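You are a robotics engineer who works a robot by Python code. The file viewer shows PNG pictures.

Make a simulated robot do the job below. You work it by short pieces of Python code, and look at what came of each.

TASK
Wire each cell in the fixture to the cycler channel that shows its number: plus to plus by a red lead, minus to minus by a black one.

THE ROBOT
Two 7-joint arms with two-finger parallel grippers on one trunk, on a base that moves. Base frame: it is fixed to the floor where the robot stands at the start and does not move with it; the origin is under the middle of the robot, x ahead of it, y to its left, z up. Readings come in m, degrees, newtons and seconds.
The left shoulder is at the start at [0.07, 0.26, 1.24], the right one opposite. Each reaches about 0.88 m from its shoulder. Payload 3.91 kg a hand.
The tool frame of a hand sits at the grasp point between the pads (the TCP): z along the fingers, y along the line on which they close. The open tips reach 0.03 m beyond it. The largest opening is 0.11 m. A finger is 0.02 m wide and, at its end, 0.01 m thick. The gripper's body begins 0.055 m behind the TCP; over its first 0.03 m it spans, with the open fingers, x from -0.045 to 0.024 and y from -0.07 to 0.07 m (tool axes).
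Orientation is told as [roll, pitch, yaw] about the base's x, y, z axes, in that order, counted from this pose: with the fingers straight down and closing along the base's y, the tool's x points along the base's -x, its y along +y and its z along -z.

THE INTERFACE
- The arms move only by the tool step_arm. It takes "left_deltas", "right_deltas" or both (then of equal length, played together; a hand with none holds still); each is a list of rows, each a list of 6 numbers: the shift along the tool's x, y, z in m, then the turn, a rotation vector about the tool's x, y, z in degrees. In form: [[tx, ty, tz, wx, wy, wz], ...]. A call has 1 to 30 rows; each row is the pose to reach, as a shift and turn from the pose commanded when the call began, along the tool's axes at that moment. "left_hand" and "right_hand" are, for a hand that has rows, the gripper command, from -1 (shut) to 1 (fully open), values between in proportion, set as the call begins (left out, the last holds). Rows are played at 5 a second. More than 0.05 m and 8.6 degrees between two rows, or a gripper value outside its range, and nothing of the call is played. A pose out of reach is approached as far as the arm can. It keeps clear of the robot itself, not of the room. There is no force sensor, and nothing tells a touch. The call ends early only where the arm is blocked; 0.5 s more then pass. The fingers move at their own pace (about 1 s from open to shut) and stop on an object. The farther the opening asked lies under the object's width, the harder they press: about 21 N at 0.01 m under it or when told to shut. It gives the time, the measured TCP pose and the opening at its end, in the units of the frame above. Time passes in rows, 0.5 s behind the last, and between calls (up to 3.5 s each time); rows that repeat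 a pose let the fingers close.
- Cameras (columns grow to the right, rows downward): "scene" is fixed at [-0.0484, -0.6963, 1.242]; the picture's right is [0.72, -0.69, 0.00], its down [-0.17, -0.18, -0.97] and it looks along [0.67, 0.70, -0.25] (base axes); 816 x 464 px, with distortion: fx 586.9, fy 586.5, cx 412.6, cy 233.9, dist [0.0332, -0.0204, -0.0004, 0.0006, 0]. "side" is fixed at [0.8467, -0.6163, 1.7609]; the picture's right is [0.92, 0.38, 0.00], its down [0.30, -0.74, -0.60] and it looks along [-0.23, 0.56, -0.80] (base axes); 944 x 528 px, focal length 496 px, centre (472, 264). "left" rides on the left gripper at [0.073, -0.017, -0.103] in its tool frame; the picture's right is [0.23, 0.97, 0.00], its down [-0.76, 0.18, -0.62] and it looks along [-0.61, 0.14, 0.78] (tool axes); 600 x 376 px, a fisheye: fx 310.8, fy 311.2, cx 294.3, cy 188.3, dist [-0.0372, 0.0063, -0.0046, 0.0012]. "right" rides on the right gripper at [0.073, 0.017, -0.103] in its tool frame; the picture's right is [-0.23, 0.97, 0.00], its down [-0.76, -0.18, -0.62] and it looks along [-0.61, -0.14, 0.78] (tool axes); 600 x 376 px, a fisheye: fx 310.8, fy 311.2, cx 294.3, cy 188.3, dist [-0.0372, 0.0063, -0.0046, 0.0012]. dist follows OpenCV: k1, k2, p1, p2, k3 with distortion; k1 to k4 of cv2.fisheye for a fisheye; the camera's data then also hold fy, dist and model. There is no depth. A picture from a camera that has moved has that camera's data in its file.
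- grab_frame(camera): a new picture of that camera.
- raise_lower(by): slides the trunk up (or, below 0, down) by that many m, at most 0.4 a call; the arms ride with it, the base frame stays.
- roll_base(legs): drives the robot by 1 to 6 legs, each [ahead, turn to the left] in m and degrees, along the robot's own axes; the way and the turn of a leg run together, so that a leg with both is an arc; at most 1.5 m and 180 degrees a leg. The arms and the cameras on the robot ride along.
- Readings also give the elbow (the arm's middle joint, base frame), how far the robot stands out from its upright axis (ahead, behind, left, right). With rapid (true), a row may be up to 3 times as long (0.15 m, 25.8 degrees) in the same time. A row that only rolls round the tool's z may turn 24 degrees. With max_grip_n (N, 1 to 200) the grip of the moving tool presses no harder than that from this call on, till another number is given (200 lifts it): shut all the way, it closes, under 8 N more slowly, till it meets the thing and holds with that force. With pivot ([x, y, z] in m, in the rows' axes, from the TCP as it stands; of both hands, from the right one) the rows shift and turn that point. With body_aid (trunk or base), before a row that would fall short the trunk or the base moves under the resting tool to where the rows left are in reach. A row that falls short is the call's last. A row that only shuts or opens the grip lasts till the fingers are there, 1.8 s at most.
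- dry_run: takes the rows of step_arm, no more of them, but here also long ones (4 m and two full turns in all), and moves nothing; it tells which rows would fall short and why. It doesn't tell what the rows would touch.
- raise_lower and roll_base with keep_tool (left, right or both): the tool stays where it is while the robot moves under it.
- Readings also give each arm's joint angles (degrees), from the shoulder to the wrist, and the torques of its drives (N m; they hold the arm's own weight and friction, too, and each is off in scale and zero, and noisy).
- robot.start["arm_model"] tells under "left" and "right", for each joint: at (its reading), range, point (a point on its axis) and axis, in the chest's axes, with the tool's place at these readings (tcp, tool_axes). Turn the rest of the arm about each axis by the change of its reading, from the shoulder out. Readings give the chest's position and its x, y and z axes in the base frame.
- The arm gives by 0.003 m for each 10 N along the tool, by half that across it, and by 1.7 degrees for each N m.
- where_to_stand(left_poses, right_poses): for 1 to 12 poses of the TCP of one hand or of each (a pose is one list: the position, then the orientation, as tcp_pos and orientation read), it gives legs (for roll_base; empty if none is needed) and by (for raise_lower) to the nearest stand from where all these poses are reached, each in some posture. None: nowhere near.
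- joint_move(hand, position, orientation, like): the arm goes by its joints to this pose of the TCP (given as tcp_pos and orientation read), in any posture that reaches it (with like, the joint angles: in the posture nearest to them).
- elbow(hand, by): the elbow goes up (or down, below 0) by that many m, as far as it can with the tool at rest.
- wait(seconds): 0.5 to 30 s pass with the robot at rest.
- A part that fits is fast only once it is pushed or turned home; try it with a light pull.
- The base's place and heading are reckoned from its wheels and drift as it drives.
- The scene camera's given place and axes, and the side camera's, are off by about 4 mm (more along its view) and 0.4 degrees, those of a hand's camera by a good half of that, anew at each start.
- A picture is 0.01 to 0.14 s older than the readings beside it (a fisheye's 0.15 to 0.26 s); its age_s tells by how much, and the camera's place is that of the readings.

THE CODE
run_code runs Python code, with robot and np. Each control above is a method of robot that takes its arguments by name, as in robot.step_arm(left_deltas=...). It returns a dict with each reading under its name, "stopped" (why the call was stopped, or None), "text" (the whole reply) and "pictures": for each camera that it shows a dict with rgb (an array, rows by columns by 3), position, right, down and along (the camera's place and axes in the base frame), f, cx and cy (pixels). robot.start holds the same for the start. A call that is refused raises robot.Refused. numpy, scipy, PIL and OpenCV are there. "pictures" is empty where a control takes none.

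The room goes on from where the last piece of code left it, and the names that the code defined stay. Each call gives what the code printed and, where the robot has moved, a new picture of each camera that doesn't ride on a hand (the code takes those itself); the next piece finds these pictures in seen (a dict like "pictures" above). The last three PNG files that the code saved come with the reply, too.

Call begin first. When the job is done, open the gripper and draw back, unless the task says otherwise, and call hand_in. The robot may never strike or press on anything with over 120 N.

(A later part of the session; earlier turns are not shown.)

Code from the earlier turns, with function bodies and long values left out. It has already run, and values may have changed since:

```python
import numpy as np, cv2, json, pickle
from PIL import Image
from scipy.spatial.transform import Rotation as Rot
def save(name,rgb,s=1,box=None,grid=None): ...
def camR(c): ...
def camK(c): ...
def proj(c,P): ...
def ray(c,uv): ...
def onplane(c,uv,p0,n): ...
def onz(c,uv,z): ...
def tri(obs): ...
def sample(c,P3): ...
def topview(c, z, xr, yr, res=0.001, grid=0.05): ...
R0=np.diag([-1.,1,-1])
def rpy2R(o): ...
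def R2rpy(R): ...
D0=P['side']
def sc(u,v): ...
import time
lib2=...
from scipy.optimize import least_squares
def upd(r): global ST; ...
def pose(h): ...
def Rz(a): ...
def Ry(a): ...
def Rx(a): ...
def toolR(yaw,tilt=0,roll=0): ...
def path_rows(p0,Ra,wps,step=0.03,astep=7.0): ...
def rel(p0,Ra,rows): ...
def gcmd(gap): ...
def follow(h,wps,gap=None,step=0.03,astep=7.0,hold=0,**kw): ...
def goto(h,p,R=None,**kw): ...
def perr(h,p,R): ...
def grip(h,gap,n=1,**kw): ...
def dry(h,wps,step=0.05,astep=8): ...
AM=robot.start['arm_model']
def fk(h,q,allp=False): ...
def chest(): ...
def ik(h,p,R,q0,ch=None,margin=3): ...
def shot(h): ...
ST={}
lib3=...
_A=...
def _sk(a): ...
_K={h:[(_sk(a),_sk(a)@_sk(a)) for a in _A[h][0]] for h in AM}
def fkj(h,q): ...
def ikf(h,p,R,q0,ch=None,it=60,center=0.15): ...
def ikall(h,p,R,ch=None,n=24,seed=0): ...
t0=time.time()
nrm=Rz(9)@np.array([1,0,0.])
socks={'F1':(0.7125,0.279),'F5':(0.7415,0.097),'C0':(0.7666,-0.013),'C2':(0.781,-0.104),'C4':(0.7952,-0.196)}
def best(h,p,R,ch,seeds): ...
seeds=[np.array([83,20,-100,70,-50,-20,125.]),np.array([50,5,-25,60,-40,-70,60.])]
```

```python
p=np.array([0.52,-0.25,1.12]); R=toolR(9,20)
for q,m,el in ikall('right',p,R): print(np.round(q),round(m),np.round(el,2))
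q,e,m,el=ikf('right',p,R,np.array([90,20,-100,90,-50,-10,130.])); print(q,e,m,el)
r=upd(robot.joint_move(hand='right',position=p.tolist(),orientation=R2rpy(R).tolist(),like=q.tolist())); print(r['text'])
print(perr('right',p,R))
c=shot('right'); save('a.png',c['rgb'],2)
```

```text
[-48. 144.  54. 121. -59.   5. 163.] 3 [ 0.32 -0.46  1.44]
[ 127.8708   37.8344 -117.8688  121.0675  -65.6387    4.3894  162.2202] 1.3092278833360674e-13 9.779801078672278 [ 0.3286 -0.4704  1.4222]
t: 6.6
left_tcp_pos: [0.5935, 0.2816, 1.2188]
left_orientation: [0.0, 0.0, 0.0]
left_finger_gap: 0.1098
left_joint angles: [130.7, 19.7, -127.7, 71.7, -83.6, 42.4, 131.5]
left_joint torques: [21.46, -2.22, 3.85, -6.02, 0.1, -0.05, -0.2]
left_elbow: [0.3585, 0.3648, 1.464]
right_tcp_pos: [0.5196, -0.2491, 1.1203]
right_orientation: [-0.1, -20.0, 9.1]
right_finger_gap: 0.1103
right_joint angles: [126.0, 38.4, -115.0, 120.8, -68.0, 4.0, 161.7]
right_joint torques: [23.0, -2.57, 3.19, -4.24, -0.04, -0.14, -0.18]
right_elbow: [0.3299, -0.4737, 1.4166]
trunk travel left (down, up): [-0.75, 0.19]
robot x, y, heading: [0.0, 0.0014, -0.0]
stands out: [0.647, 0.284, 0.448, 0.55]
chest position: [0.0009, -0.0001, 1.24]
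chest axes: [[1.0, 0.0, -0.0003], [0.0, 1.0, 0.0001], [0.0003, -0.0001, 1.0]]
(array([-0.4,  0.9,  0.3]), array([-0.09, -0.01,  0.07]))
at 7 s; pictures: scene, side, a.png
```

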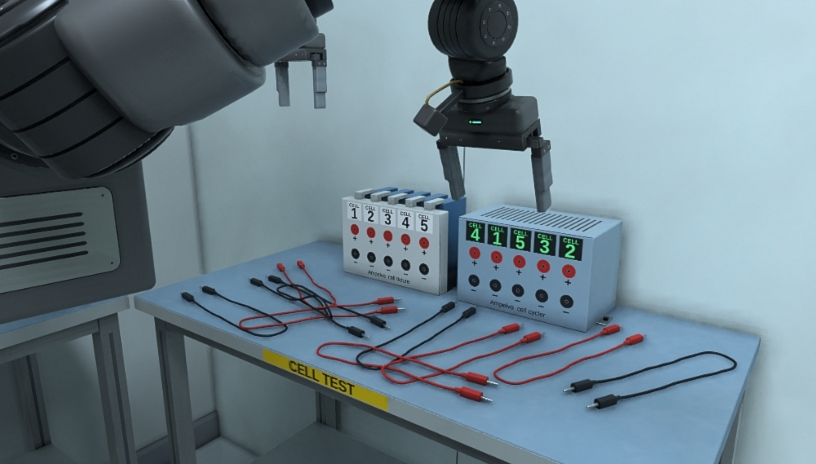

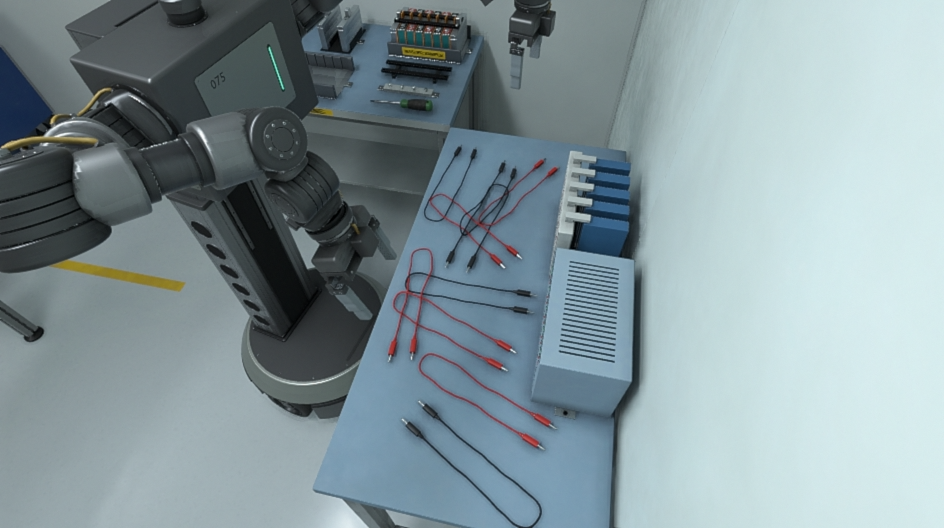

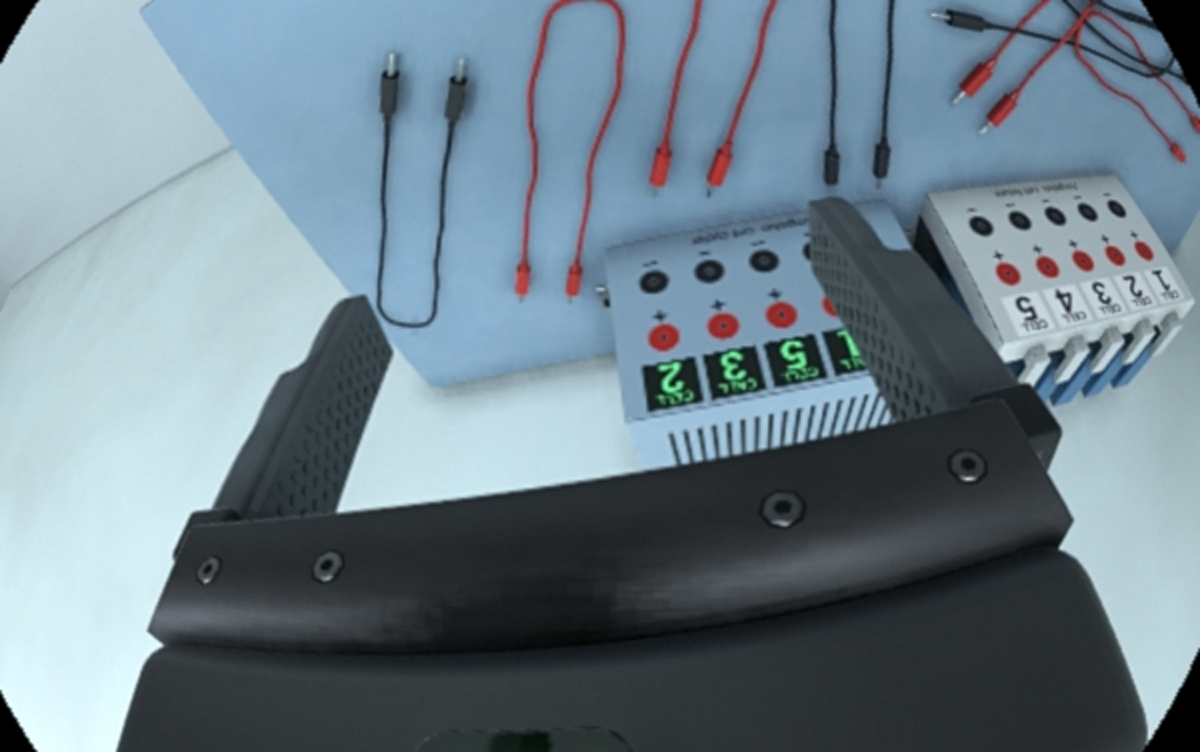

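```python
views=[]
views.append(c)
p=np.array([0.68,-0.14,0.93]); R=toolR(9,30)
print(dry('right',[(p,R)]))
r=goto('right',p,R); print(perr('right',p,R),ST['right_joint angles'],ST['chest position'])
c=shot('right'); views.append(c); save('a.png',c['rgb'],2)
p=np.array([0.69,-0.165,0.90]); R=toolR(9,0)
r=follow('right',[(np.array([0.68,-0.165,0.93]),R),(p,R)]); print(perr('right',p,R),ST['right_joint angles'],ST['chest position'])
c=shot('right'); views.append(c); save('b.png',c['rgb'],2)
```

```text
every row is in reach
(array([ 1.1, -1. , -1.7]), array([ 0.03, -0.2 , -0.1 ])) [96.2, 16.1, -120.4, 82.0, -46.1, -15.7, 146.9] [-0.0, -0.0007, 1.2434]
(array([-1. ,  0. ,  2.7]), array([0.17, 0.23, 0.1 ])) [89.9, -4.2, -136.7, 31.0, -61.3, 38.8, 126.4] [0.0002, -0.0004, 1.243]
at 11 s; pictures: scene, side, a.png, b.png
```

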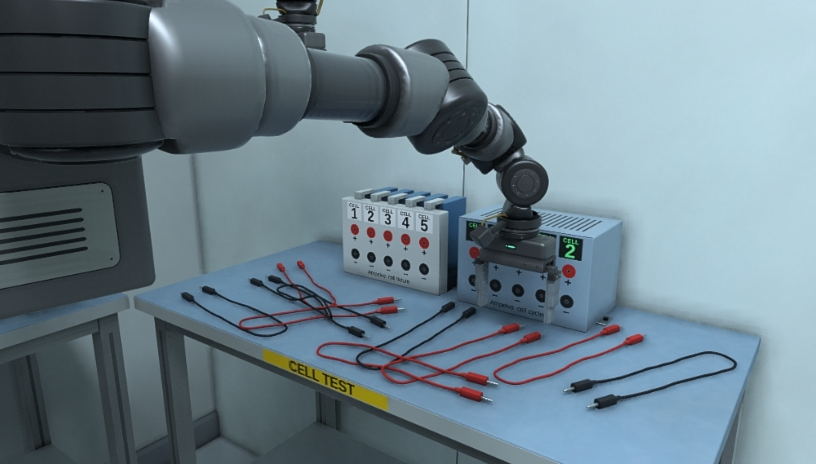

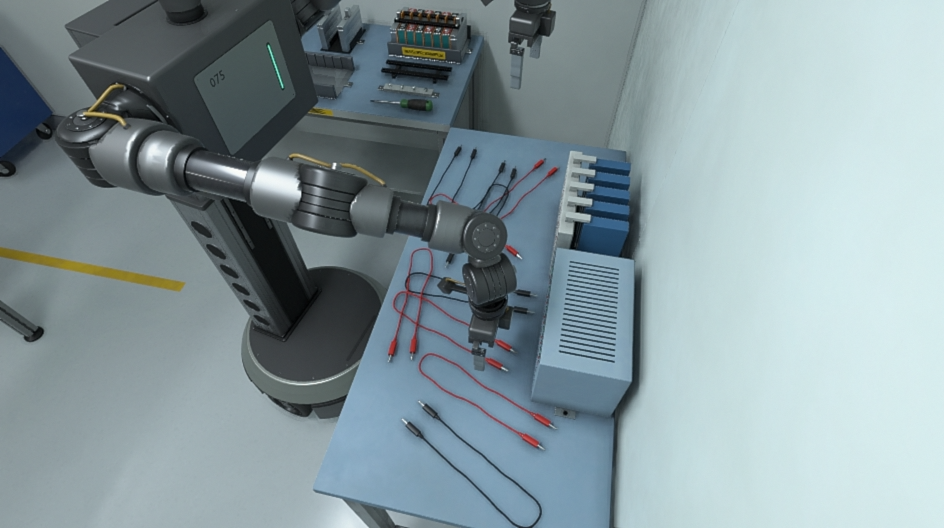

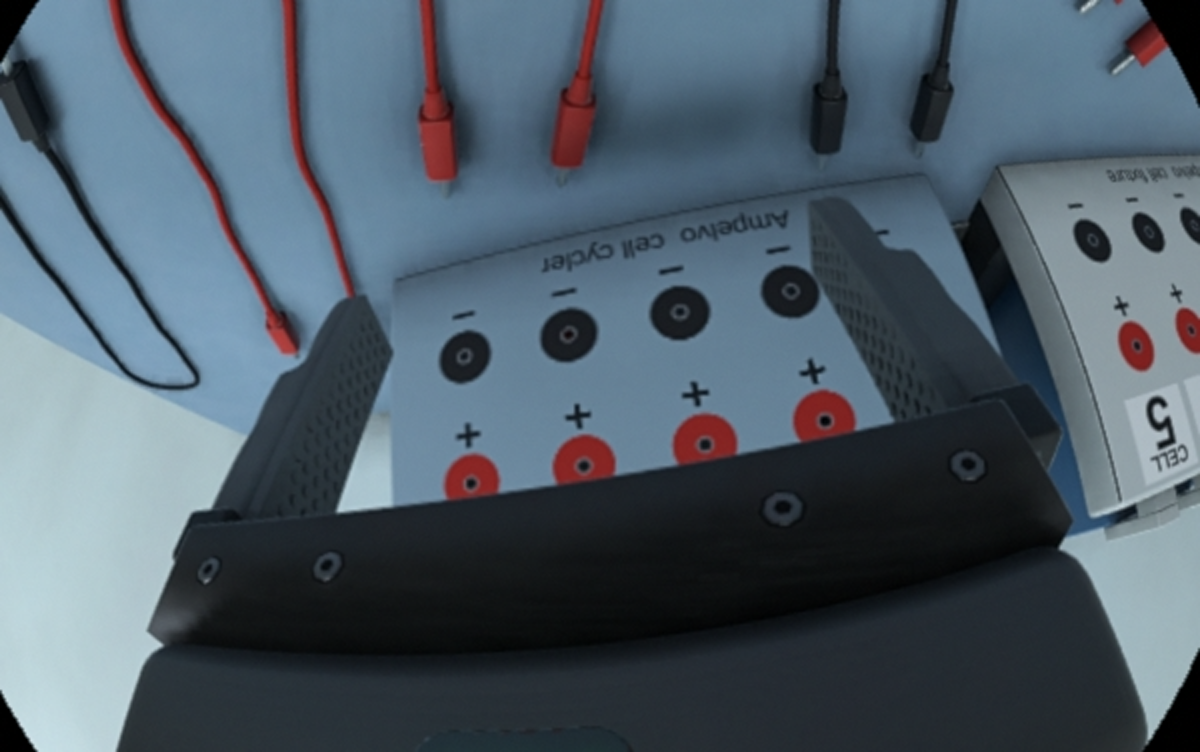

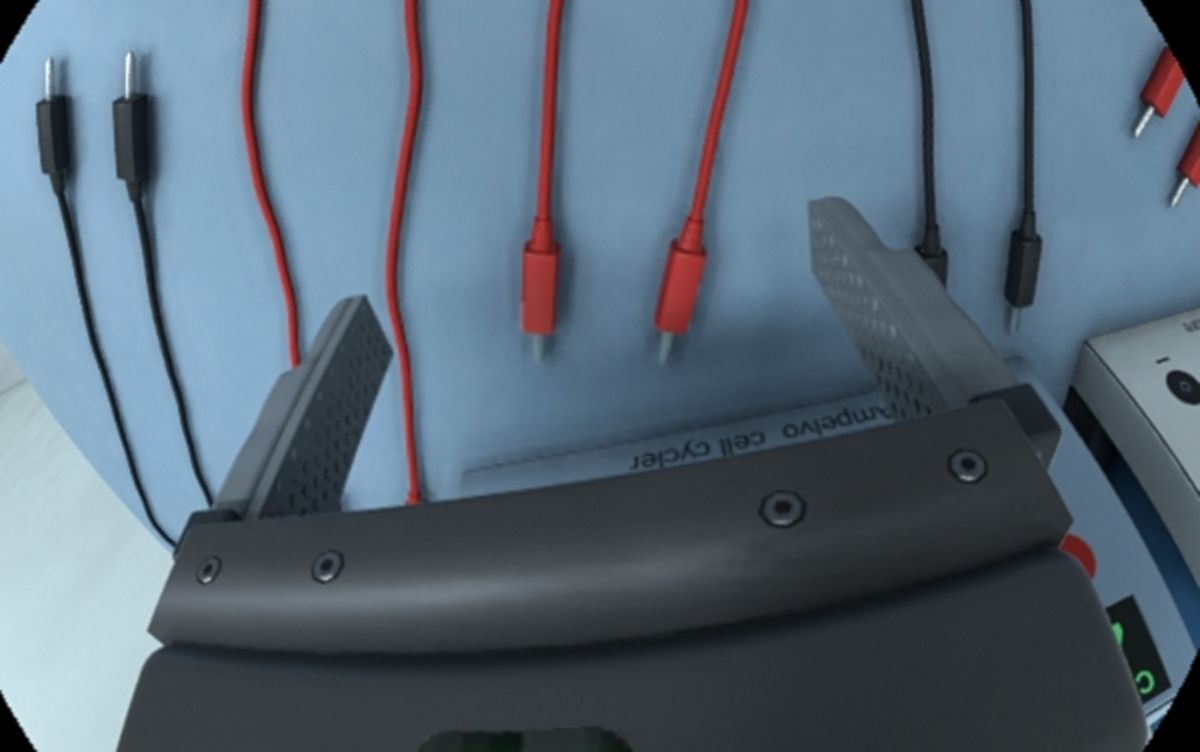

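```python
def settle(h,p,R,tol=0.0006,n=2):
    for i in range(n):
        e,a=perr(h,p,R)
        if np.linalg.norm(e)<tol*1000 and np.linalg.norm(a)<0.25: break
        goto(h,p,R,hold=1)
    return perr(h,p,R)
for p,R in [((0.67,-0.165,0.95),toolR(9,15)),((0.68,-0.10,0.97),toolR(9,40)),((0.64,-0.05,1.0),toolR(25,35)),((0.66,-0.25,0.98),toolR(35,35)),((0.66,-0.02,0.96),toolR(-15,35)),((0.60,-0.05,0.98),toolR(15,40,15)),((0.62,-0.15,0.95),toolR(15,35,-20)),((0.71,-0.11,0.93),toolR(9,35))]:
    p=np.array(p); d=dry('right',[(p,R)])
    if 'every row' not in d: print(p,d); continue
    goto('right',p,R); e1=perr('right',p,R); e2=settle('right',p,R)
    print(e1,e2,ST['right_joint angles'],ST['chest position'])
    views.append(shot('right'))
ims=[v['rgb'] for v in views[3:]]
while len(ims)%2: ims.append(ims[-1]*0)
Image.fromarray(np.vstack([np.hstack(ims[i:i+2]) for i in range(0,len(ims),2)])).save('a.png')
```

```text
(array([-0.4, -0.2, -1.1]), array([-0.25, -0.24, -0.08])) (array([0.7, 0.4, 1.5]), array([-0. ,  0. ,  0.3])) [96.7, 15.4, -113.5, 71.6, -61.1, 1.9, 138.9] [0.0001, -0.0008, 1.2429]
(array([ 1.4,  1.1, -0.5]), array([ 0.14,  0.12, -0.37])) (array([0.8, 1.1, 0.4]), array([-0.08,  0.49,  0.  ])) [97.4, 15.1, -114.6, 88.2, -49.4, -27.7, 151.0] [-0.0008, 0.0006, 1.2387]
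(array([-0.8, -1.7,  0.3]), array([ 0.05, -0.31, -0.26])) (array([-0.1, -1. , -1.4]), array([ 0.13, -0.27,  0.4 ])) [101.1, 14.7, -112.6, 93.9, -48.2, -18.9, 141.5] [0.0002, -0.0004, 1.2401]
(array([-1.1,  1.1,  0.8]), array([-0.01, -0.13, -0.16])) (array([-0.2, -0.8,  1.1]), array([-0.13, -0.09, -0.21])) [101.6, 40.4, -119.3, 93.4, -34.6, -3.7, 108.5] [-0.0011, 0.0007, 1.237]
(array([ 1.1,  1. , -1.3]), array([-0.03,  0.21, -0.06])) (array([1.7, 1.1, 0.6]), array([-0.03,  0.21, -0.06])) [86.3, -4.1, -94.2, 64.7, -80.5, -36.2, 172.3] [-0.0002, 0.0006, 1.2415]
(array([-0.6, -0.1, -0.2]), array([ 0.26, -0.21,  0.15])) (array([-0.3, -0.8,  0.4]), array([-0.06, -0.12,  0.2 ])) [81.1, 24.3, -88.2, 104.6, -55.8, -37.1, 146.5] [0.0005, 0.0002, 1.2424]
(array([ 0. ,  0.6, -0.8]), array([-0.11, -0.04, -0.34])) (array([ 0. , -1.4,  1. ]), array([-0.04, -0.  , -0.29])) [92.8, 15.9, -109.5, 99.0, -74.3, -39.8, 152.5] [0.0001, 0.0006, 1.2405]
(array([1.7, 1.3, 0.3]), array([-0.02,  0.1 ,  0.2 ])) (array([0.3, 1.8, 1.1]), array([ 0., -0.,  0.])) [87.0, 15.0, -104.1, 73.8, -51.0, -25.0, 135.1] [-0.0003, 0.0012, 1.2433]
at 35 s; pictures: scene, side, a.png
```

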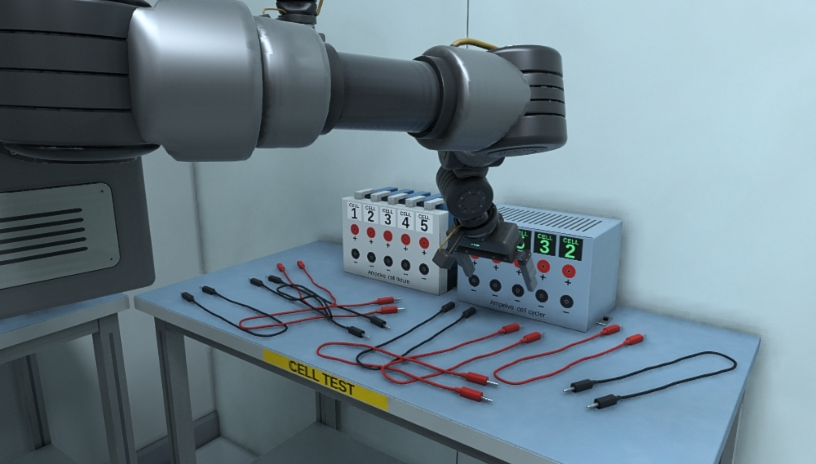

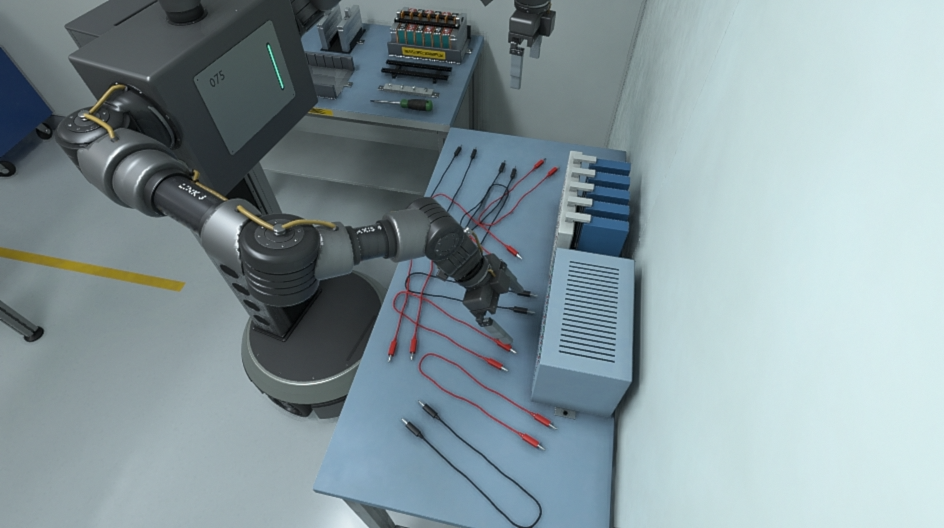

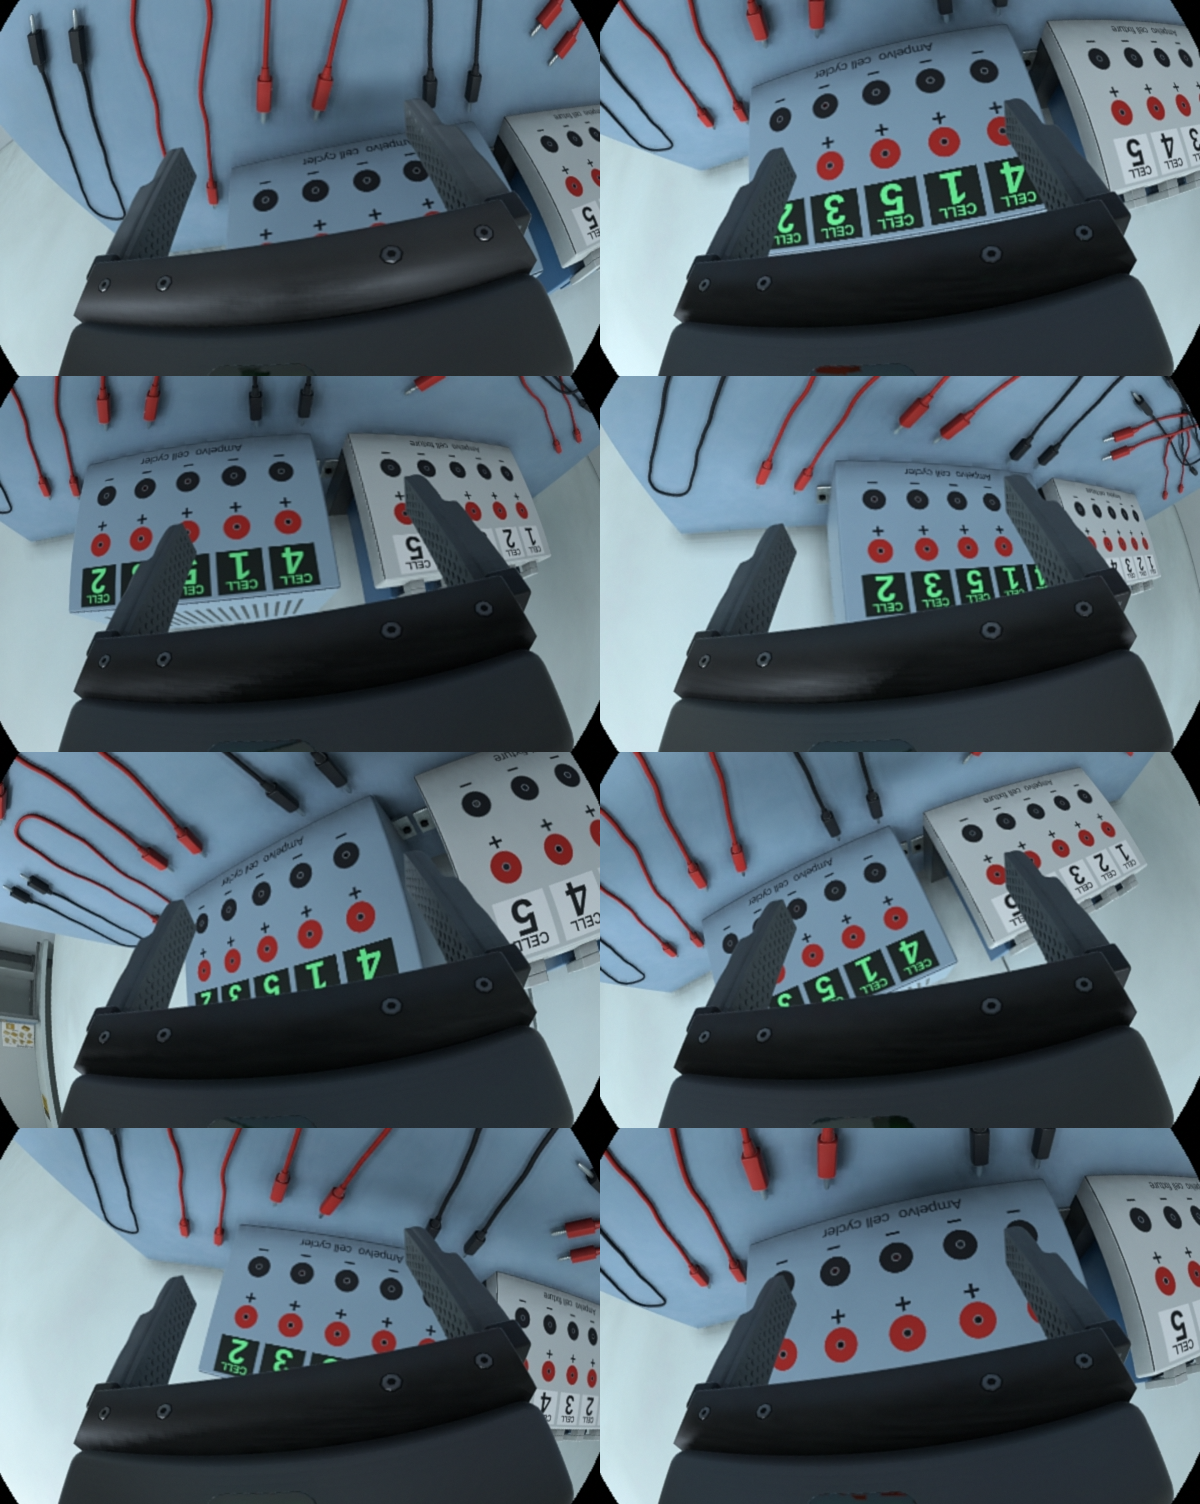

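```python
lib4 = r'''
def reset_cmd(h): CMD[h]=pose(h); NF[h]=1
def filt_cmd(h):
    NF[h]+=1; K=max(1/NF[h],0.08); p,R=CMD[h]; q,Q=pose(h)
    if np.linalg.norm(q-p)>0.005: print('large pose error',h,perr(h,p,R)); return
    CMD[h]=(p+K*(q-p),Rot.from_rotvec(K*Rot.from_matrix(Q@R.T).as_rotvec()).as_matrix()@R)
def follow(h,wps,gap=None,step=0.03,astep=7.0,hold=0,filt=True,**kw):
    p0,Ra=CMD[h]; rows=path_rows(p0,Ra,wps,step,astep); rows+= [rows[-1]]*hold
    first=True
    while rows:
        ch,rows=rows[:30],rows[30:]
        a={h+'_deltas':rel(p0,Ra,ch)}
        if gap is not None and first: a[h+'_hand']=gcmd(gap)
        first=False
        r=upd(robot.step_arm(**a,**kw))
        if r.get('stopped'):
            print(r['text']); reset_cmd(h); raise RuntimeError('stopped')
        p0,Ra=ch[-1]; CMD[h]=(p0,Ra)
    if filt: filt_cmd(h)
    return r
def goto(h,p,R=None,**kw):
    if R is None: R=CMD[h][1]
    return follow(h,[(np.array(p,float),R)],**kw)
def shift(h,d,**kw):
    kw.setdefault('filt',False); return goto(h,CMD[h][0]+np.array(d,float),**kw)
def dry(h,wps):
    p0,Ra=CMD[h]; return robot.dry_run(**{h+'_deltas':rel(p0,Ra,[(np.array(p,float),R) for p,R in wps])})['text']
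def safe(h,wps,**kw):
    d=dry(h,wps)
    if 'every row' not in d: raise RuntimeError(d)
    return follow(h,wps,**kw)
def shot(h):
    r=robot.grab_frame(camera=h); c=dict(r['pictures'][h])
    if h in('left','right'): c['tp'],c['tR']=pose(h); c['hand']=h; c['cp'],c['cR']=CMD[h]; c['gap']=ST[h+'_finger_gap']
    return c
def jmove(h,p,R,like=None):
    a=dict(hand=h,position=[float(x) for x in p],orientation=R2rpy(R).tolist())
    if like is not None: a['like']=[float(x) for x in like]
    r=upd(robot.joint_move(**a)); reset_cmd(h); return r
def montage(ims,n=2):
    ims=list(ims); H=max(i.shape[0] for i in ims); W=max(i.shape[1] for i in ims)
    ims=[np.pad(i,((0,H-i.shape[0]),(0,W-i.shape[1]),(0,0))) for i in ims]
    while len(ims)%n: ims.append(ims[-1]*0)
    return np.vstack([np.hstack(ims[i:i+n]) for i in range(0,len(ims),n)])
'''
open('lib4.py','w').write(lib4); CMD={}; NF={}; exec(lib4); reset_cmd('left'); reset_cmd('right')
safe('right',[((0.62,-0.15,1.0),toolR(9,30)),((0.60,-0.28,1.05),toolR(20,30))]); views.append(shot('right'))
print(perr('right',*CMD['right']))
n0=len(views)
for p,R in [((0.55,0.25,1.08),toolR(9,20)),((0.62,0.22,0.96),toolR(9,30)),((0.63,0.18,0.97),toolR(9,40)),((0.60,0.27,1.0),toolR(-15,35)),((0.63,0.12,0.98),toolR(30,35)),((0.64,0.10,0.97),toolR(-15,35)),((0.58,0.17,0.98),toolR(5,35,15)),((0.58,0.2,0.96),toolR(5,35,-20)),((0.665,0.19,0.93),toolR(9,35))]:
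    p=np.array(p); d=dry('left',[(p,R)])
    if 'every row' not in d: print(p,d); continue
    goto('left',p,R,hold=1); print(perr('left',*CMD['left']),ST['left_joint angles'],ST['chest position'])
    views.append(shot('left'))
Image.fromarray(montage([v['rgb'] for v in views[n0:]],3)).save('a.png')
```

```text
(array([-1.65, -0.1 ,  0.25]), array([ 0.09, -0.13, -0.07]))
[0.55 0.25 1.08] left hand would fall short: row 1 (row 1: joint 5, 7 at its end (1 is at the shoulder); short by 0.013 m and 2.0 degrees; the last pose is in reach with the trunk moved by -0.1 m; with body_aid the robot looks for a place from which the rows are in reach)
(array([-0.2 , -0.75, -0.2 ]), array([0.03, 0.06, 0.02])) [100.4, 26.0, -116.2, 100.5, -62.9, -24.2, 171.8] [0.0, -0.0007, 1.2382]
(array([1.4 , 0.93, 0.2 ]), array([ 0.01, -0.07, -0.07])) [86.6, 24.1, -95.4, 99.5, -78.6, -43.9, 172.0] [-0.0005, 0.0003, 1.2448]
(array([-1.05, -1.35, -0.67]), array([ 0.02,  0.07, -0.  ])) [90.9, 47.8, -95.0, 110.6, -60.3, -25.9, 131.5] [-0.0005, 0.0002, 1.2418]
[0.63 0.12 0.98] left hand would fall short: row 1 (row 1: joint 5, 7 at its end (1 is at the shoulder); short by 0.073 m and 22.0 degrees; another posture of the arm reaches the last pose; with body_aid the robot looks for a place from which the rows are in reach)
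(array([0.24, 0.32, 0.08]), array([0.08, 0.06, 0.05])) [86.8, 21.1, -94.7, 93.8, -63.1, -32.1, 140.8] [0.0002, 0.0007, 1.2451]
[0.58 0.17 0.98] left hand would fall short: row 1 (row 1: joint 5, 7 at its end (1 is at the shoulder); short by 0.028 m and 8.0 degrees; another posture of the arm reaches the last pose; with body_aid the robot looks for a place from which the rows are in reach)
(array([-0.25, -0.5 , -1.08]), array([ 0.02, -0.16, -0.08])) [79.3, 43.3, -89.5, 114.8, -55.5, -38.0, 158.9] [0.0003, 0.0001, 1.243]
(array([0.  , 2.49, 1.11]), array([-0.14, -0.02, -0.01])) [83.9, 24.0, -95.8, 87.1, -68.3, -38.0, 156.8] [0.0005, 0.0013, 1.2416]
at 48 s; pictures: scene, side, a.png
```

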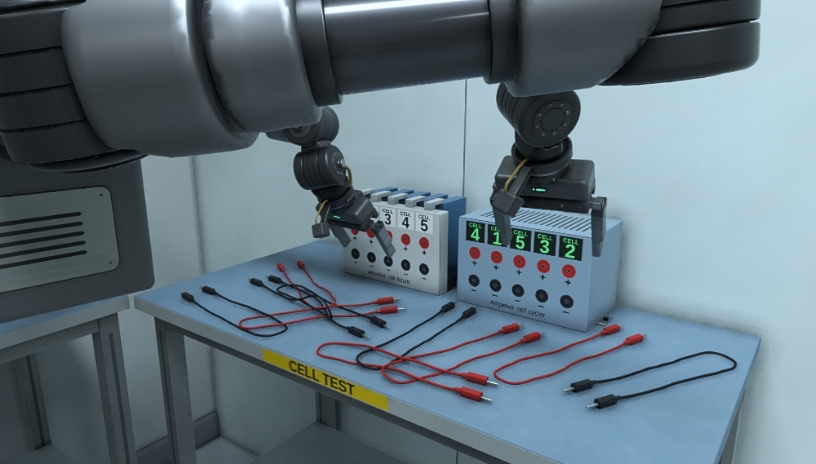

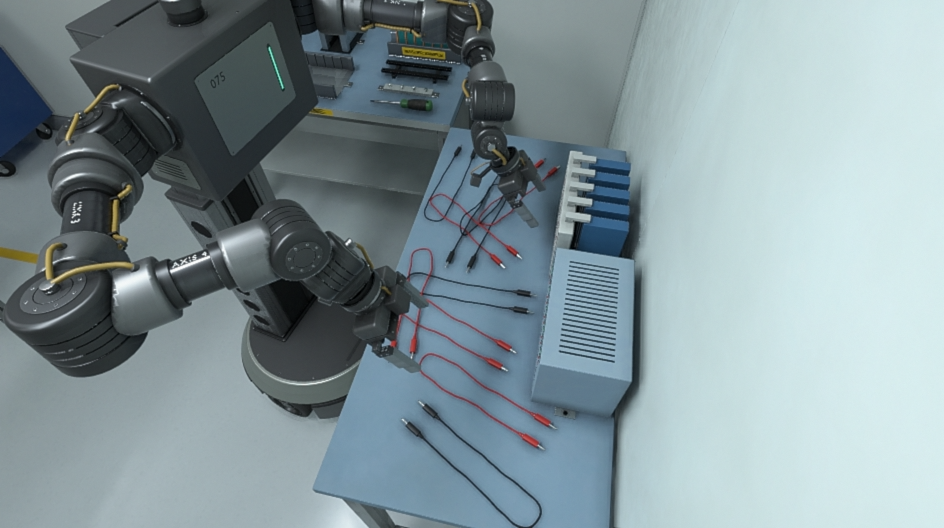

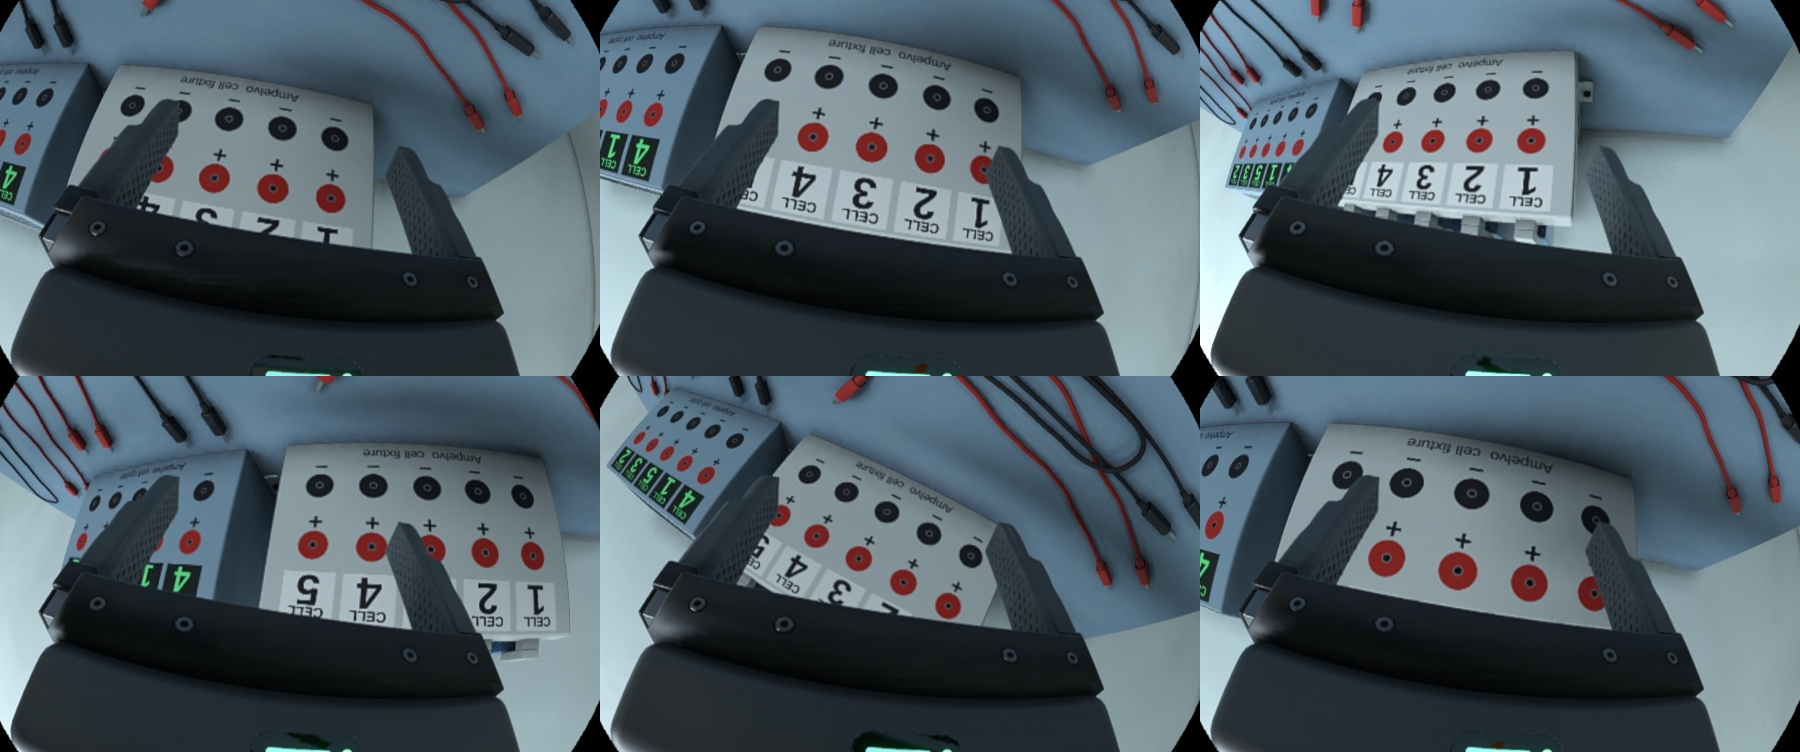

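```python
lib5 = r'''
from scipy.ndimage import map_coordinates, gaussian_filter
def sockpos(pan,key):
    k,i,row=key; x,y,z,yaw,du,dz=pan[k]; u=Rz(yaw)@np.array([0,1.,0])
    return np.array([x,y,z])+u*du*(2-i)+np.array([0,0,dz*row])
KEYS=[(k,i,row) for k in 'FC' for i in range(5) for row in (0,1)]   # i from left to right, row 0 black, 1 red
def disc(c,P0,yaw,rad=0.012,search=0.006,minfrac=0.7):
    u=Rz(yaw)@np.array([0,1.,0]); w=np.array([0,0,1.])
    uv=proj(c,P0)[0]; H,W=c['rgb'].shape[:2]
    if not(8<uv[0]<W-8 and 8<uv[1]<H-8): return None
    g=c['rgb'].astype(np.float32); g=(g[...,1]+g[...,2])/2
    ang=np.linspace(0,2*np.pi,48,endpoint=False); ce=np.zeros(2); dirs=np.c_[np.cos(ang),np.sin(ang)]
    for it,sr in enumerate((search,0.003,0.002)):
        rr=np.arange(rad-sr,rad+sr,0.0001)
        ab=ce+dirs[:,None,:]*rr[None,:,None]; P=P0+ab[...,:1]*u+ab[...,1:]*w
        q=proj(c,P.reshape(-1,3)); v=map_coordinates(g,[q[:,1],q[:,0]],order=1,mode='nearest').reshape(len(ang),-1)
        d=gaussian_filter(v,(0,5),order=(0,1),mode='nearest'); j=d.argmax(1); s=d.max(1)
        ok=(s>0.45*np.percentile(s,75))&(j>1)&(j<len(rr)-2)
        pts=ce+dirs*rr[j][:,None]
        if ok.sum()<16: return None
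        f=lambda x:(np.linalg.norm(pts[ok]-x[:2],axis=1)-x[2])*1000
        so=least_squares(lambda x:np.r_[f(x),(x[2]-rad)*3000],np.r_[ce,rad],loss='cauchy',f_scale=0.3,x_scale=0.001); ce=so.x[:2]
    res=f(so.x); frac=(np.abs(res)<0.5).sum()/len(ang)
    if frac<minfrac or np.percentile(s,50)<0.25: return None
    return proj(c,P0+ce[0]*u+ce[1]*w)[0],so.x[2],frac,ce
def withpose(c,p,R):
    d=dict(c); d['position']=p; d['right'],d['down'],d['along']=R.T; return d
def handcam(c,tp=None,tR=None,mount=None):
    mp,mR=(mount or MOUNT)[c['hand']]
    if tp is None: tp,tR=c.get('cp',c['tp']),c.get('cR',c['tR'])
    d=withpose(c,tp+tR@mp,tR@mR); d['ep'],d['eR']=tp,tR; return d
'''
open('lib5.py','w').write(lib5); exec(lib5)
MOUNT0={}
for h in('left','right'):
    vs=[v for v in views if v['hand']==h]
    mp=np.array([v['tR'].T@(v['position']-v['tp']) for v in vs]); mR=Rot.from_matrix([v['tR'].T@camR(v) for v in vs])
    print(h,mp.mean(0),mp.std(0),(mR*mR.mean().inv()).as_rotvec(degrees=True).std(0)); MOUNT0[h]=(mp.mean(0),mR.mean().as_matrix())
MOUNT=dict(MOUNT0)
PAN={'F':np.array([0.727,0.188,0.8785,9,0.046,0.054]),'C':np.array([0.781,-0.104,0.875,9,0.046,0.054])}
OBS=[]
for n,v in enumerate(views):
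    o=[]
    for k in KEYS:
        d=disc(v,sockpos(PAN,k),9)
        if d: OBS.append((n,k,d[0])); o.append((k,d[1],d[3]))
    print(n,v['hand'],len(o),np.round(np.median([x[1] for x in o])*1000,2) if o else '',np.round(np.median([x[2] for x in o],0)*1000,1) if o else '')
```

```text
left [ 0.0725 -0.0176 -0.1038] [0.0011 0.0011 0.0005] [0.0477 0.0493 0.1001]
right [ 0.0728  0.0164 -0.1022] [0.0006 0.0009 0.0009] [0.0733 0.0727 0.0983]
0 right 15 11.58 [-1.5 -5.4]
1 right 7 11.59 [-0.2 -3.6]
2 right 0  
3 right 7 11.61 [-0.6 -1.8]
4 right 14 11.71 [ 0.9 -6.3]
5 right 17 11.71 [ 0.3 -4.8]
6 right 12 11.68 [-3.9 -3.3]
7 right 15 11.59 [ 3.3 -3.8]
8 right 16 11.81 [-0.2 -7.2]
9 right 13 11.71 [-0.8 -4.1]
10 right 9 11.68 [-0.1 -3. ]
11 right 15 11.62 [-5.1 -6.5]
12 left 10 11.65 [-0.3 -5.1]
13 left 13 11.71 [ 0.6 -5.2]
14 left 15 11.55 [ 5.  -3.3]
15 left 14 11.67 [ 1.  -4.7]
16 left 19 11.62 [-0.1 -4.3]
17 left 10 11.58 [ 1.3 -4.7]
at 48 s; pictures: none, as the robot has not moved
```

```python
def unpack(x):
    pan={'F':np.r_[x[0:4],x[8:10]],'C':np.r_[x[4:8],x[10:12]]}
    mo={h:(MOUNT0[h][0]+x[12+6*i:15+6*i],Rot.from_rotvec(x[15+6*i:18+6*i]).as_matrix()@MOUNT0[h][1]) for i,h in enumerate(('left','right'))}
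    ps=[(v['tp']+x[24+6*n:27+6*n],Rot.from_rotvec(x[27+6*n:30+6*n]).as_matrix()@v['tR']) for n,v in enumerate(views)]
    return pan,mo,ps
def BA():
    byv={n:([k for m,k,uv in OBS if m==n],np.array([uv for m,k,uv in OBS if m==n])) for n in range(len(views))}
    def res(x):
        pan,mo,ps=unpack(x); out=[]; SP={k:sockpos(pan,k) for k in KEYS}
        for n,v in enumerate(views):
            ks,uv=byv[n]
            if ks: out.append(((proj(handcam(v,*ps[n],mo),[SP[k] for k in ks])-uv)/0.15).ravel())
        for n,v in enumerate(views):
            out.append(x[24+6*n:27+6*n]/0.0008); out.append(x[27+6*n:30+6*n]/np.radians(0.1))
        out.append(x[12:15]/0.003); out.append(x[18:21]/0.003); out.append(x[15:18]/0.006); out.append(x[21:24]/0.006)
        return np.concatenate(out)
    x0=np.r_[PAN['F'][:4],PAN['C'][:4],PAN['F'][4:],PAN['C'][4:],np.zeros(12+6*len(views))]
    s=least_squares(res,x0,loss='soft_l1',f_scale=2,x_scale='jac')
    n=2*len(OBS); print('rms px',np.sqrt(np.mean(s.fun[:n]**2))*0.15,'max',np.abs(s.fun[:n]).max()*.15,len(OBS))
    cov=np.linalg.inv(s.jac.T@s.jac); print('sd',np.sqrt(np.diag(cov))[:24]*1000)
    return s.x
x=BA(); PAN,MOUNT,ps=unpack(x)
OBS=[]
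for n,v in enumerate(views):
    cc=handcam(v,*ps[n])
    for k in KEYS:
        d=disc(cc,sockpos(PAN,k),PAN[k[0]][3],rad=0.0117,search=0.003,minfrac=0.85)
        if d: OBS.append((n,k,d[0]))
x=BA(); PAN,MOUNT,ps=unpack(x)
print(PAN); print('mount corr',x[12:24].reshape(4,3)*np.array([1000,57.3,1000,57.3])[:,None])
for n,v in enumerate(views):
    print(n,np.round((ps[n][0]-v['tp'])*1000,1),np.round(x[27+6*n:30+6*n]*57.3,2),'cam',np.round((ps[n][0]+ps[n][1]@MOUNT0[v['hand']][0]-v['position'])*1000,1),('cmd',np.round((ps[n][0]-v['cp'])*1000,1),np.round(Rot.from_matrix(ps[n][1]@v['cR'].T).as_rotvec(degrees=True),2)) if 'cp' in v else '')
```

```text
rms px 0.0475874834825756 max 0.1865696075976473 221
sd [  0.9976   1.0663   1.251  113.1765   0.8986   0.9671   1.2521 114.316    0.1083   0.13     0.1029   0.1262   1.147    1.1532   1.1802   1.3752   1.3691
   1.7124   1.0997   1.0302   1.1339   1.1708   1.1097   1.6635]
rms px 0.04091706622919988 max 0.12614781674898268 181
sd [  1.0036   1.0756   1.256  117.5989   0.9049   0.969    1.2601 117.5897   0.1133   0.1357   0.1052   0.1297   1.1575   1.1615   1.1876   1.4117   1.4932
   1.7557   1.1101   1.0344   1.1398   1.1899   1.1722   1.682 ]
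{'F': array([ 0.7329,  0.1923,  0.8725, 10.3785,  0.0459,  0.0549]), 'C': array([ 0.787 , -0.1024,  0.8723, 10.3681,  0.0459,  0.055 ])}
mount corr [[-1.514   2.4038 -0.8391]
 [-0.0454 -0.1598 -0.0351]
 [-2.9777 -1.0549 -0.0641]
 [-0.2312 -0.2684 -0.1738]]
0 [ 0.9 -0.1  0.2] [-0.13 -0.07  0.01] cam [-0.2  1.3  1. ] 
1 [-0.9 -0.   0.4] [-0.01  0.04 -0.01] cam [ 0.2  0.  -0.6] 
2 [0. 0. 0.] [ 0. -0.  0.] cam [ 0.  -0.1  1.3] 
3 [-0.7  0.7 -0.1] [0.07 0.05 0.04] cam [-1.3 -0.6 -0.6] 
4 [ 0.5 -0.5  0.1] [ 0.06  0.   -0.09] cam [ 0.9 -1.   0.7] 
5 [0.  0.6 1. ] [-0.07  0.01 -0.01] cam [ 0.4 -0.5  0.4] 
6 [ 0.1  0.3 -0.6] [ 0.08  0.02 -0.02] cam [-1.2 -0.4 -0.3] 
7 [-1.3 -0.2 -0.2] [0.01 0.01 0.09] cam [-1.2  0.1  0.2] 
8 [1.3 0.8 0.8] [ 0.02 -0.1  -0.05] cam [ 1.5  1.6 -0.1] 
9 [-0.2  0.7 -0.5] [-0.04  0.01  0.02] cam [ 1.  -0.3 -0.5] 
10 [-0.2 -0.8 -1. ] [0.01 0.02 0.12] cam [ 0.1  0.3 -0.6] 
11 [ 0.2 -1.5 -0. ] [ 0.02  0.01 -0.09] cam [ 0.8 -0.3  0.4] ('cmd', array([-1.4, -1.6,  0.2]), array([ 0.11, -0.12, -0.16]))
12 [-0.1  0.2 -0.3] [-0.08 -0.02  0.04] cam [-0.7  1.2  0.4] ('cmd', array([-0.3, -0.6, -0.5]), array([-0.05,  0.04,  0.07]))
13 [-0.8 -0.1 -0.9] [-0.01  0.08  0.06] cam [ 1.3  0.4 -0. ] ('cmd', array([ 0.6,  0.8, -0.7]), array([-0.  ,  0.01, -0.01]))
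14 [2.  0.3 0.3] [ 0.06 -0.04  0.03] cam [ 0.3 -1.6 -0.9] ('cmd', array([ 1. , -1. , -0.4]), array([0.08, 0.03, 0.03]))
15 [ 0.7 -0.4 -0.3] [-0.03 -0.   -0.01] cam [ 0.3 -0.1 -0.1] ('cmd', array([ 1. , -0.1, -0.2]), array([0.05, 0.06, 0.04]))
16 [-0.7  0.9  0.8] [-0.08 -0.06 -0.03] cam [-0.6  0.7  0.9] ('cmd', array([-0.9,  0.4, -0.3]), array([-0.06, -0.21, -0.11]))
17 [-0.2 -1.3  0.2] [ 0.16  0.01 -0.07] cam [-0.7 -0.3 -0.3] ('cmd', array([-0.2,  1.2,  1.3]), array([ 0.02, -0.01, -0.08]))
at 48 s; pictures: none, as the robot has not moved
```

```python
YAW=10.37; NV=Rz(YAW)@np.array([1,0,0.]); UV=Rz(YAW)@np.array([0,1.,0]); ZV=np.array([0,0,1.])
CV=[handcam(v,*ps[n]) for n,v in enumerate(views)]
def planeview(c,P0,a,b,ar,br,res,tick=None):
    # columns along a, rows along b
    A=np.arange(ar[0],ar[1]+1e-9,res); B=np.arange(br[0],br[1]+1e-9,res); AA,BB=np.meshgrid(A,B)
    im=sample(c,P0+AA[...,None]*a+BB[...,None]*b).copy()
    if tick:
        for t in np.arange(np.ceil(ar[0]/tick-1e-6),ar[1]/tick+1e-6)*tick:
            X=int(round((t-ar[0])/res)); cv2.line(im,(X,0),(X,7),(255,255,0),1); cv2.putText(im,'%d'%round(t*1000),(X-8,19),0,0.35,(255,255,0),1)
        for t in np.arange(np.ceil(br[0]/tick-1e-6),br[1]/tick+1e-6)*tick:
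            Y=int(round((t-br[0])/res)); cv2.line(im,(0,Y),(7,Y),(255,255,0),1); cv2.putText(im,'%d'%round(t*1000),(9,Y+4),0,0.35,(255,255,0),1)
    return im
ims=[planeview(CV[i],sockpos(PAN,('C',2,0)),-UV,-ZV,(-0.03,0.03),(-0.02,0.07),0.0002,0.01) for i in (10,1,4)]+[planeview(CV[i],sockpos(PAN,('F',2,0)),-UV,-ZV,(-0.03,0.03),(-0.02,0.07),0.0002,0.01) for i in (17,13)]
Image.fromarray(montage(ims,5)).save('a.png')
ims=[planeview(CV[i],np.array([0.72,-0.16,0.829]),-np.array([0,1.,0]),-np.array([1.,0,0]),(-0.04,0.04),(-0.045,0.045),0.0002,0.01) for i in (1,2,3,6,9,10)]
Image.fromarray(montage(ims,3)).save('b.png')
```

```text
at 48 s; pictures: a.png, b.png
```

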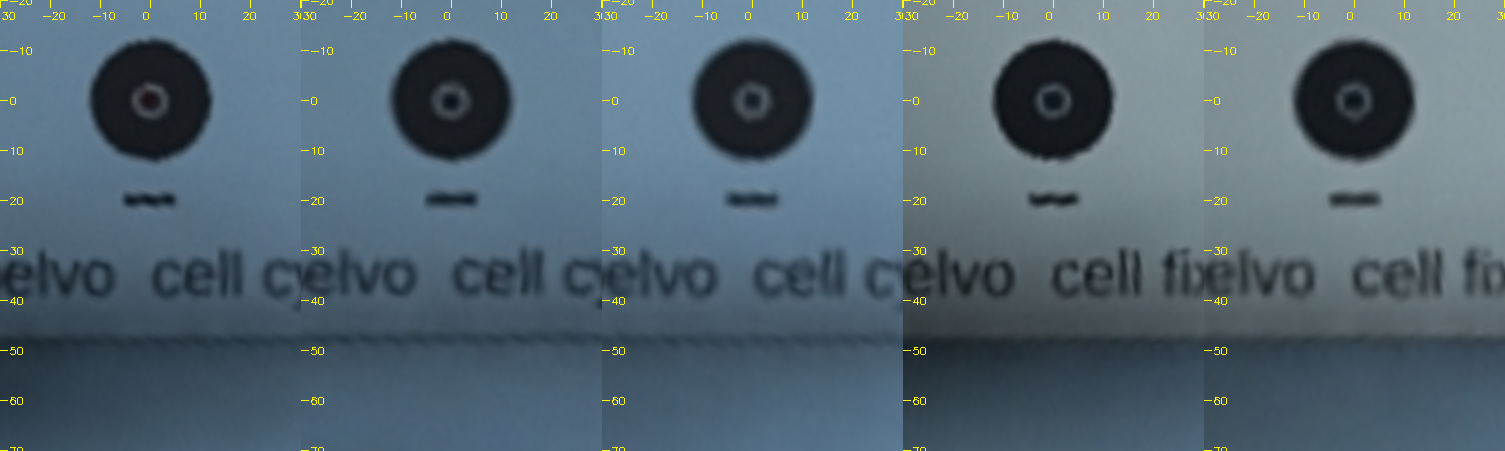

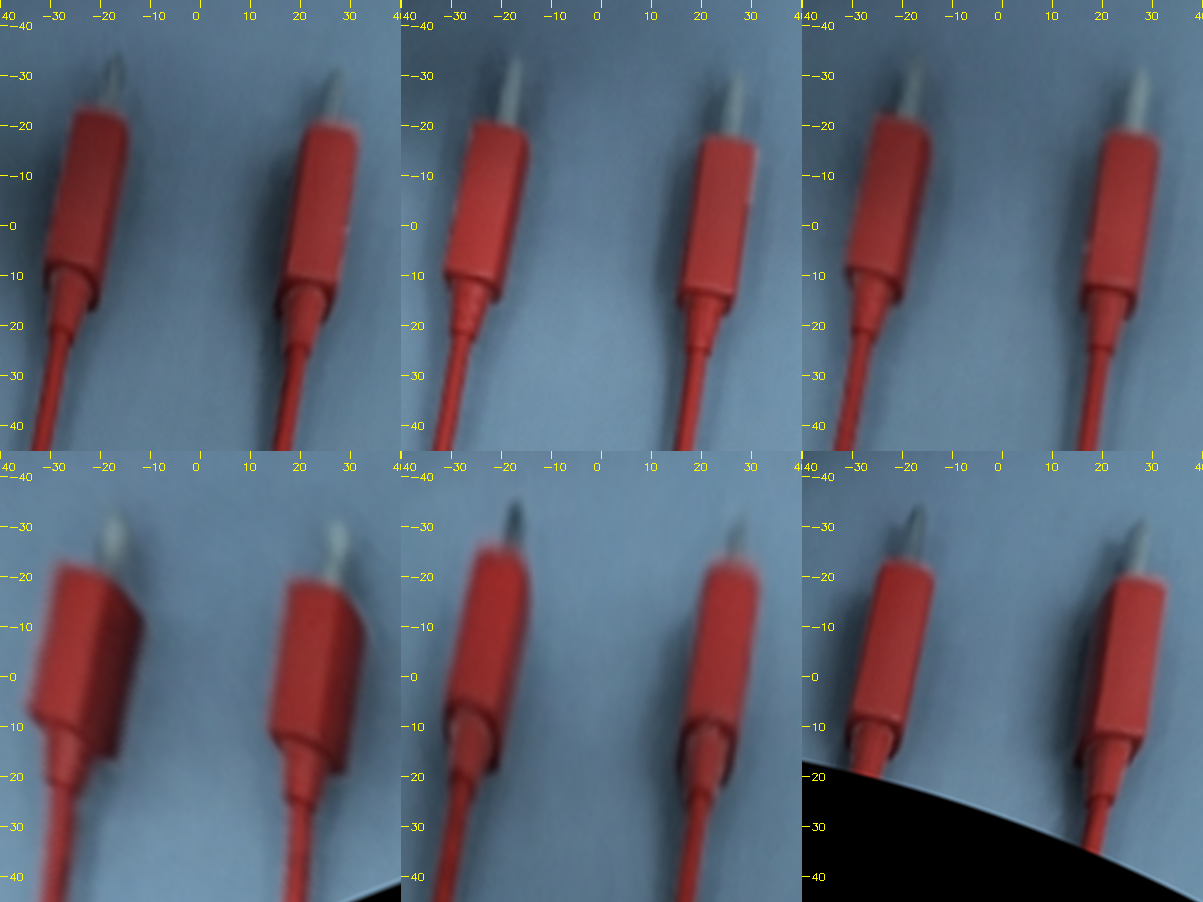

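```python
ZT=0.8244
safe('left',[((0.60,0.2,1.0),toolR(0,30)),((0.60,0.12,1.0),toolR(-60,40)),((0.62,0.05,0.98),toolR(-80,45))])
print(ST['left_joint angles'])
safe('right',[((0.62,-0.13,0.96),toolR(YAW,30))],gap=0.011,hold=4)
print(ST['right_joint angles'],ST['right_finger_gap'])
cl=shot('left'); cr=shot('right')
save('a.png',np.ascontiguousarray(cl['rgb'][::-1,::-1]),2); save('b.png',np.ascontiguousarray(cr['rgb'][::-1,::-1]),2)
```

```text
[84.3, 26.8, -95.0, 83.4, -40.0, 13.2, 70.1]
[89.5, 22.7, -99.9, 96.5, -65.3, -27.8, 149.6] 0.0114
at 54 s; pictures: scene, side, a.png, b.png
```

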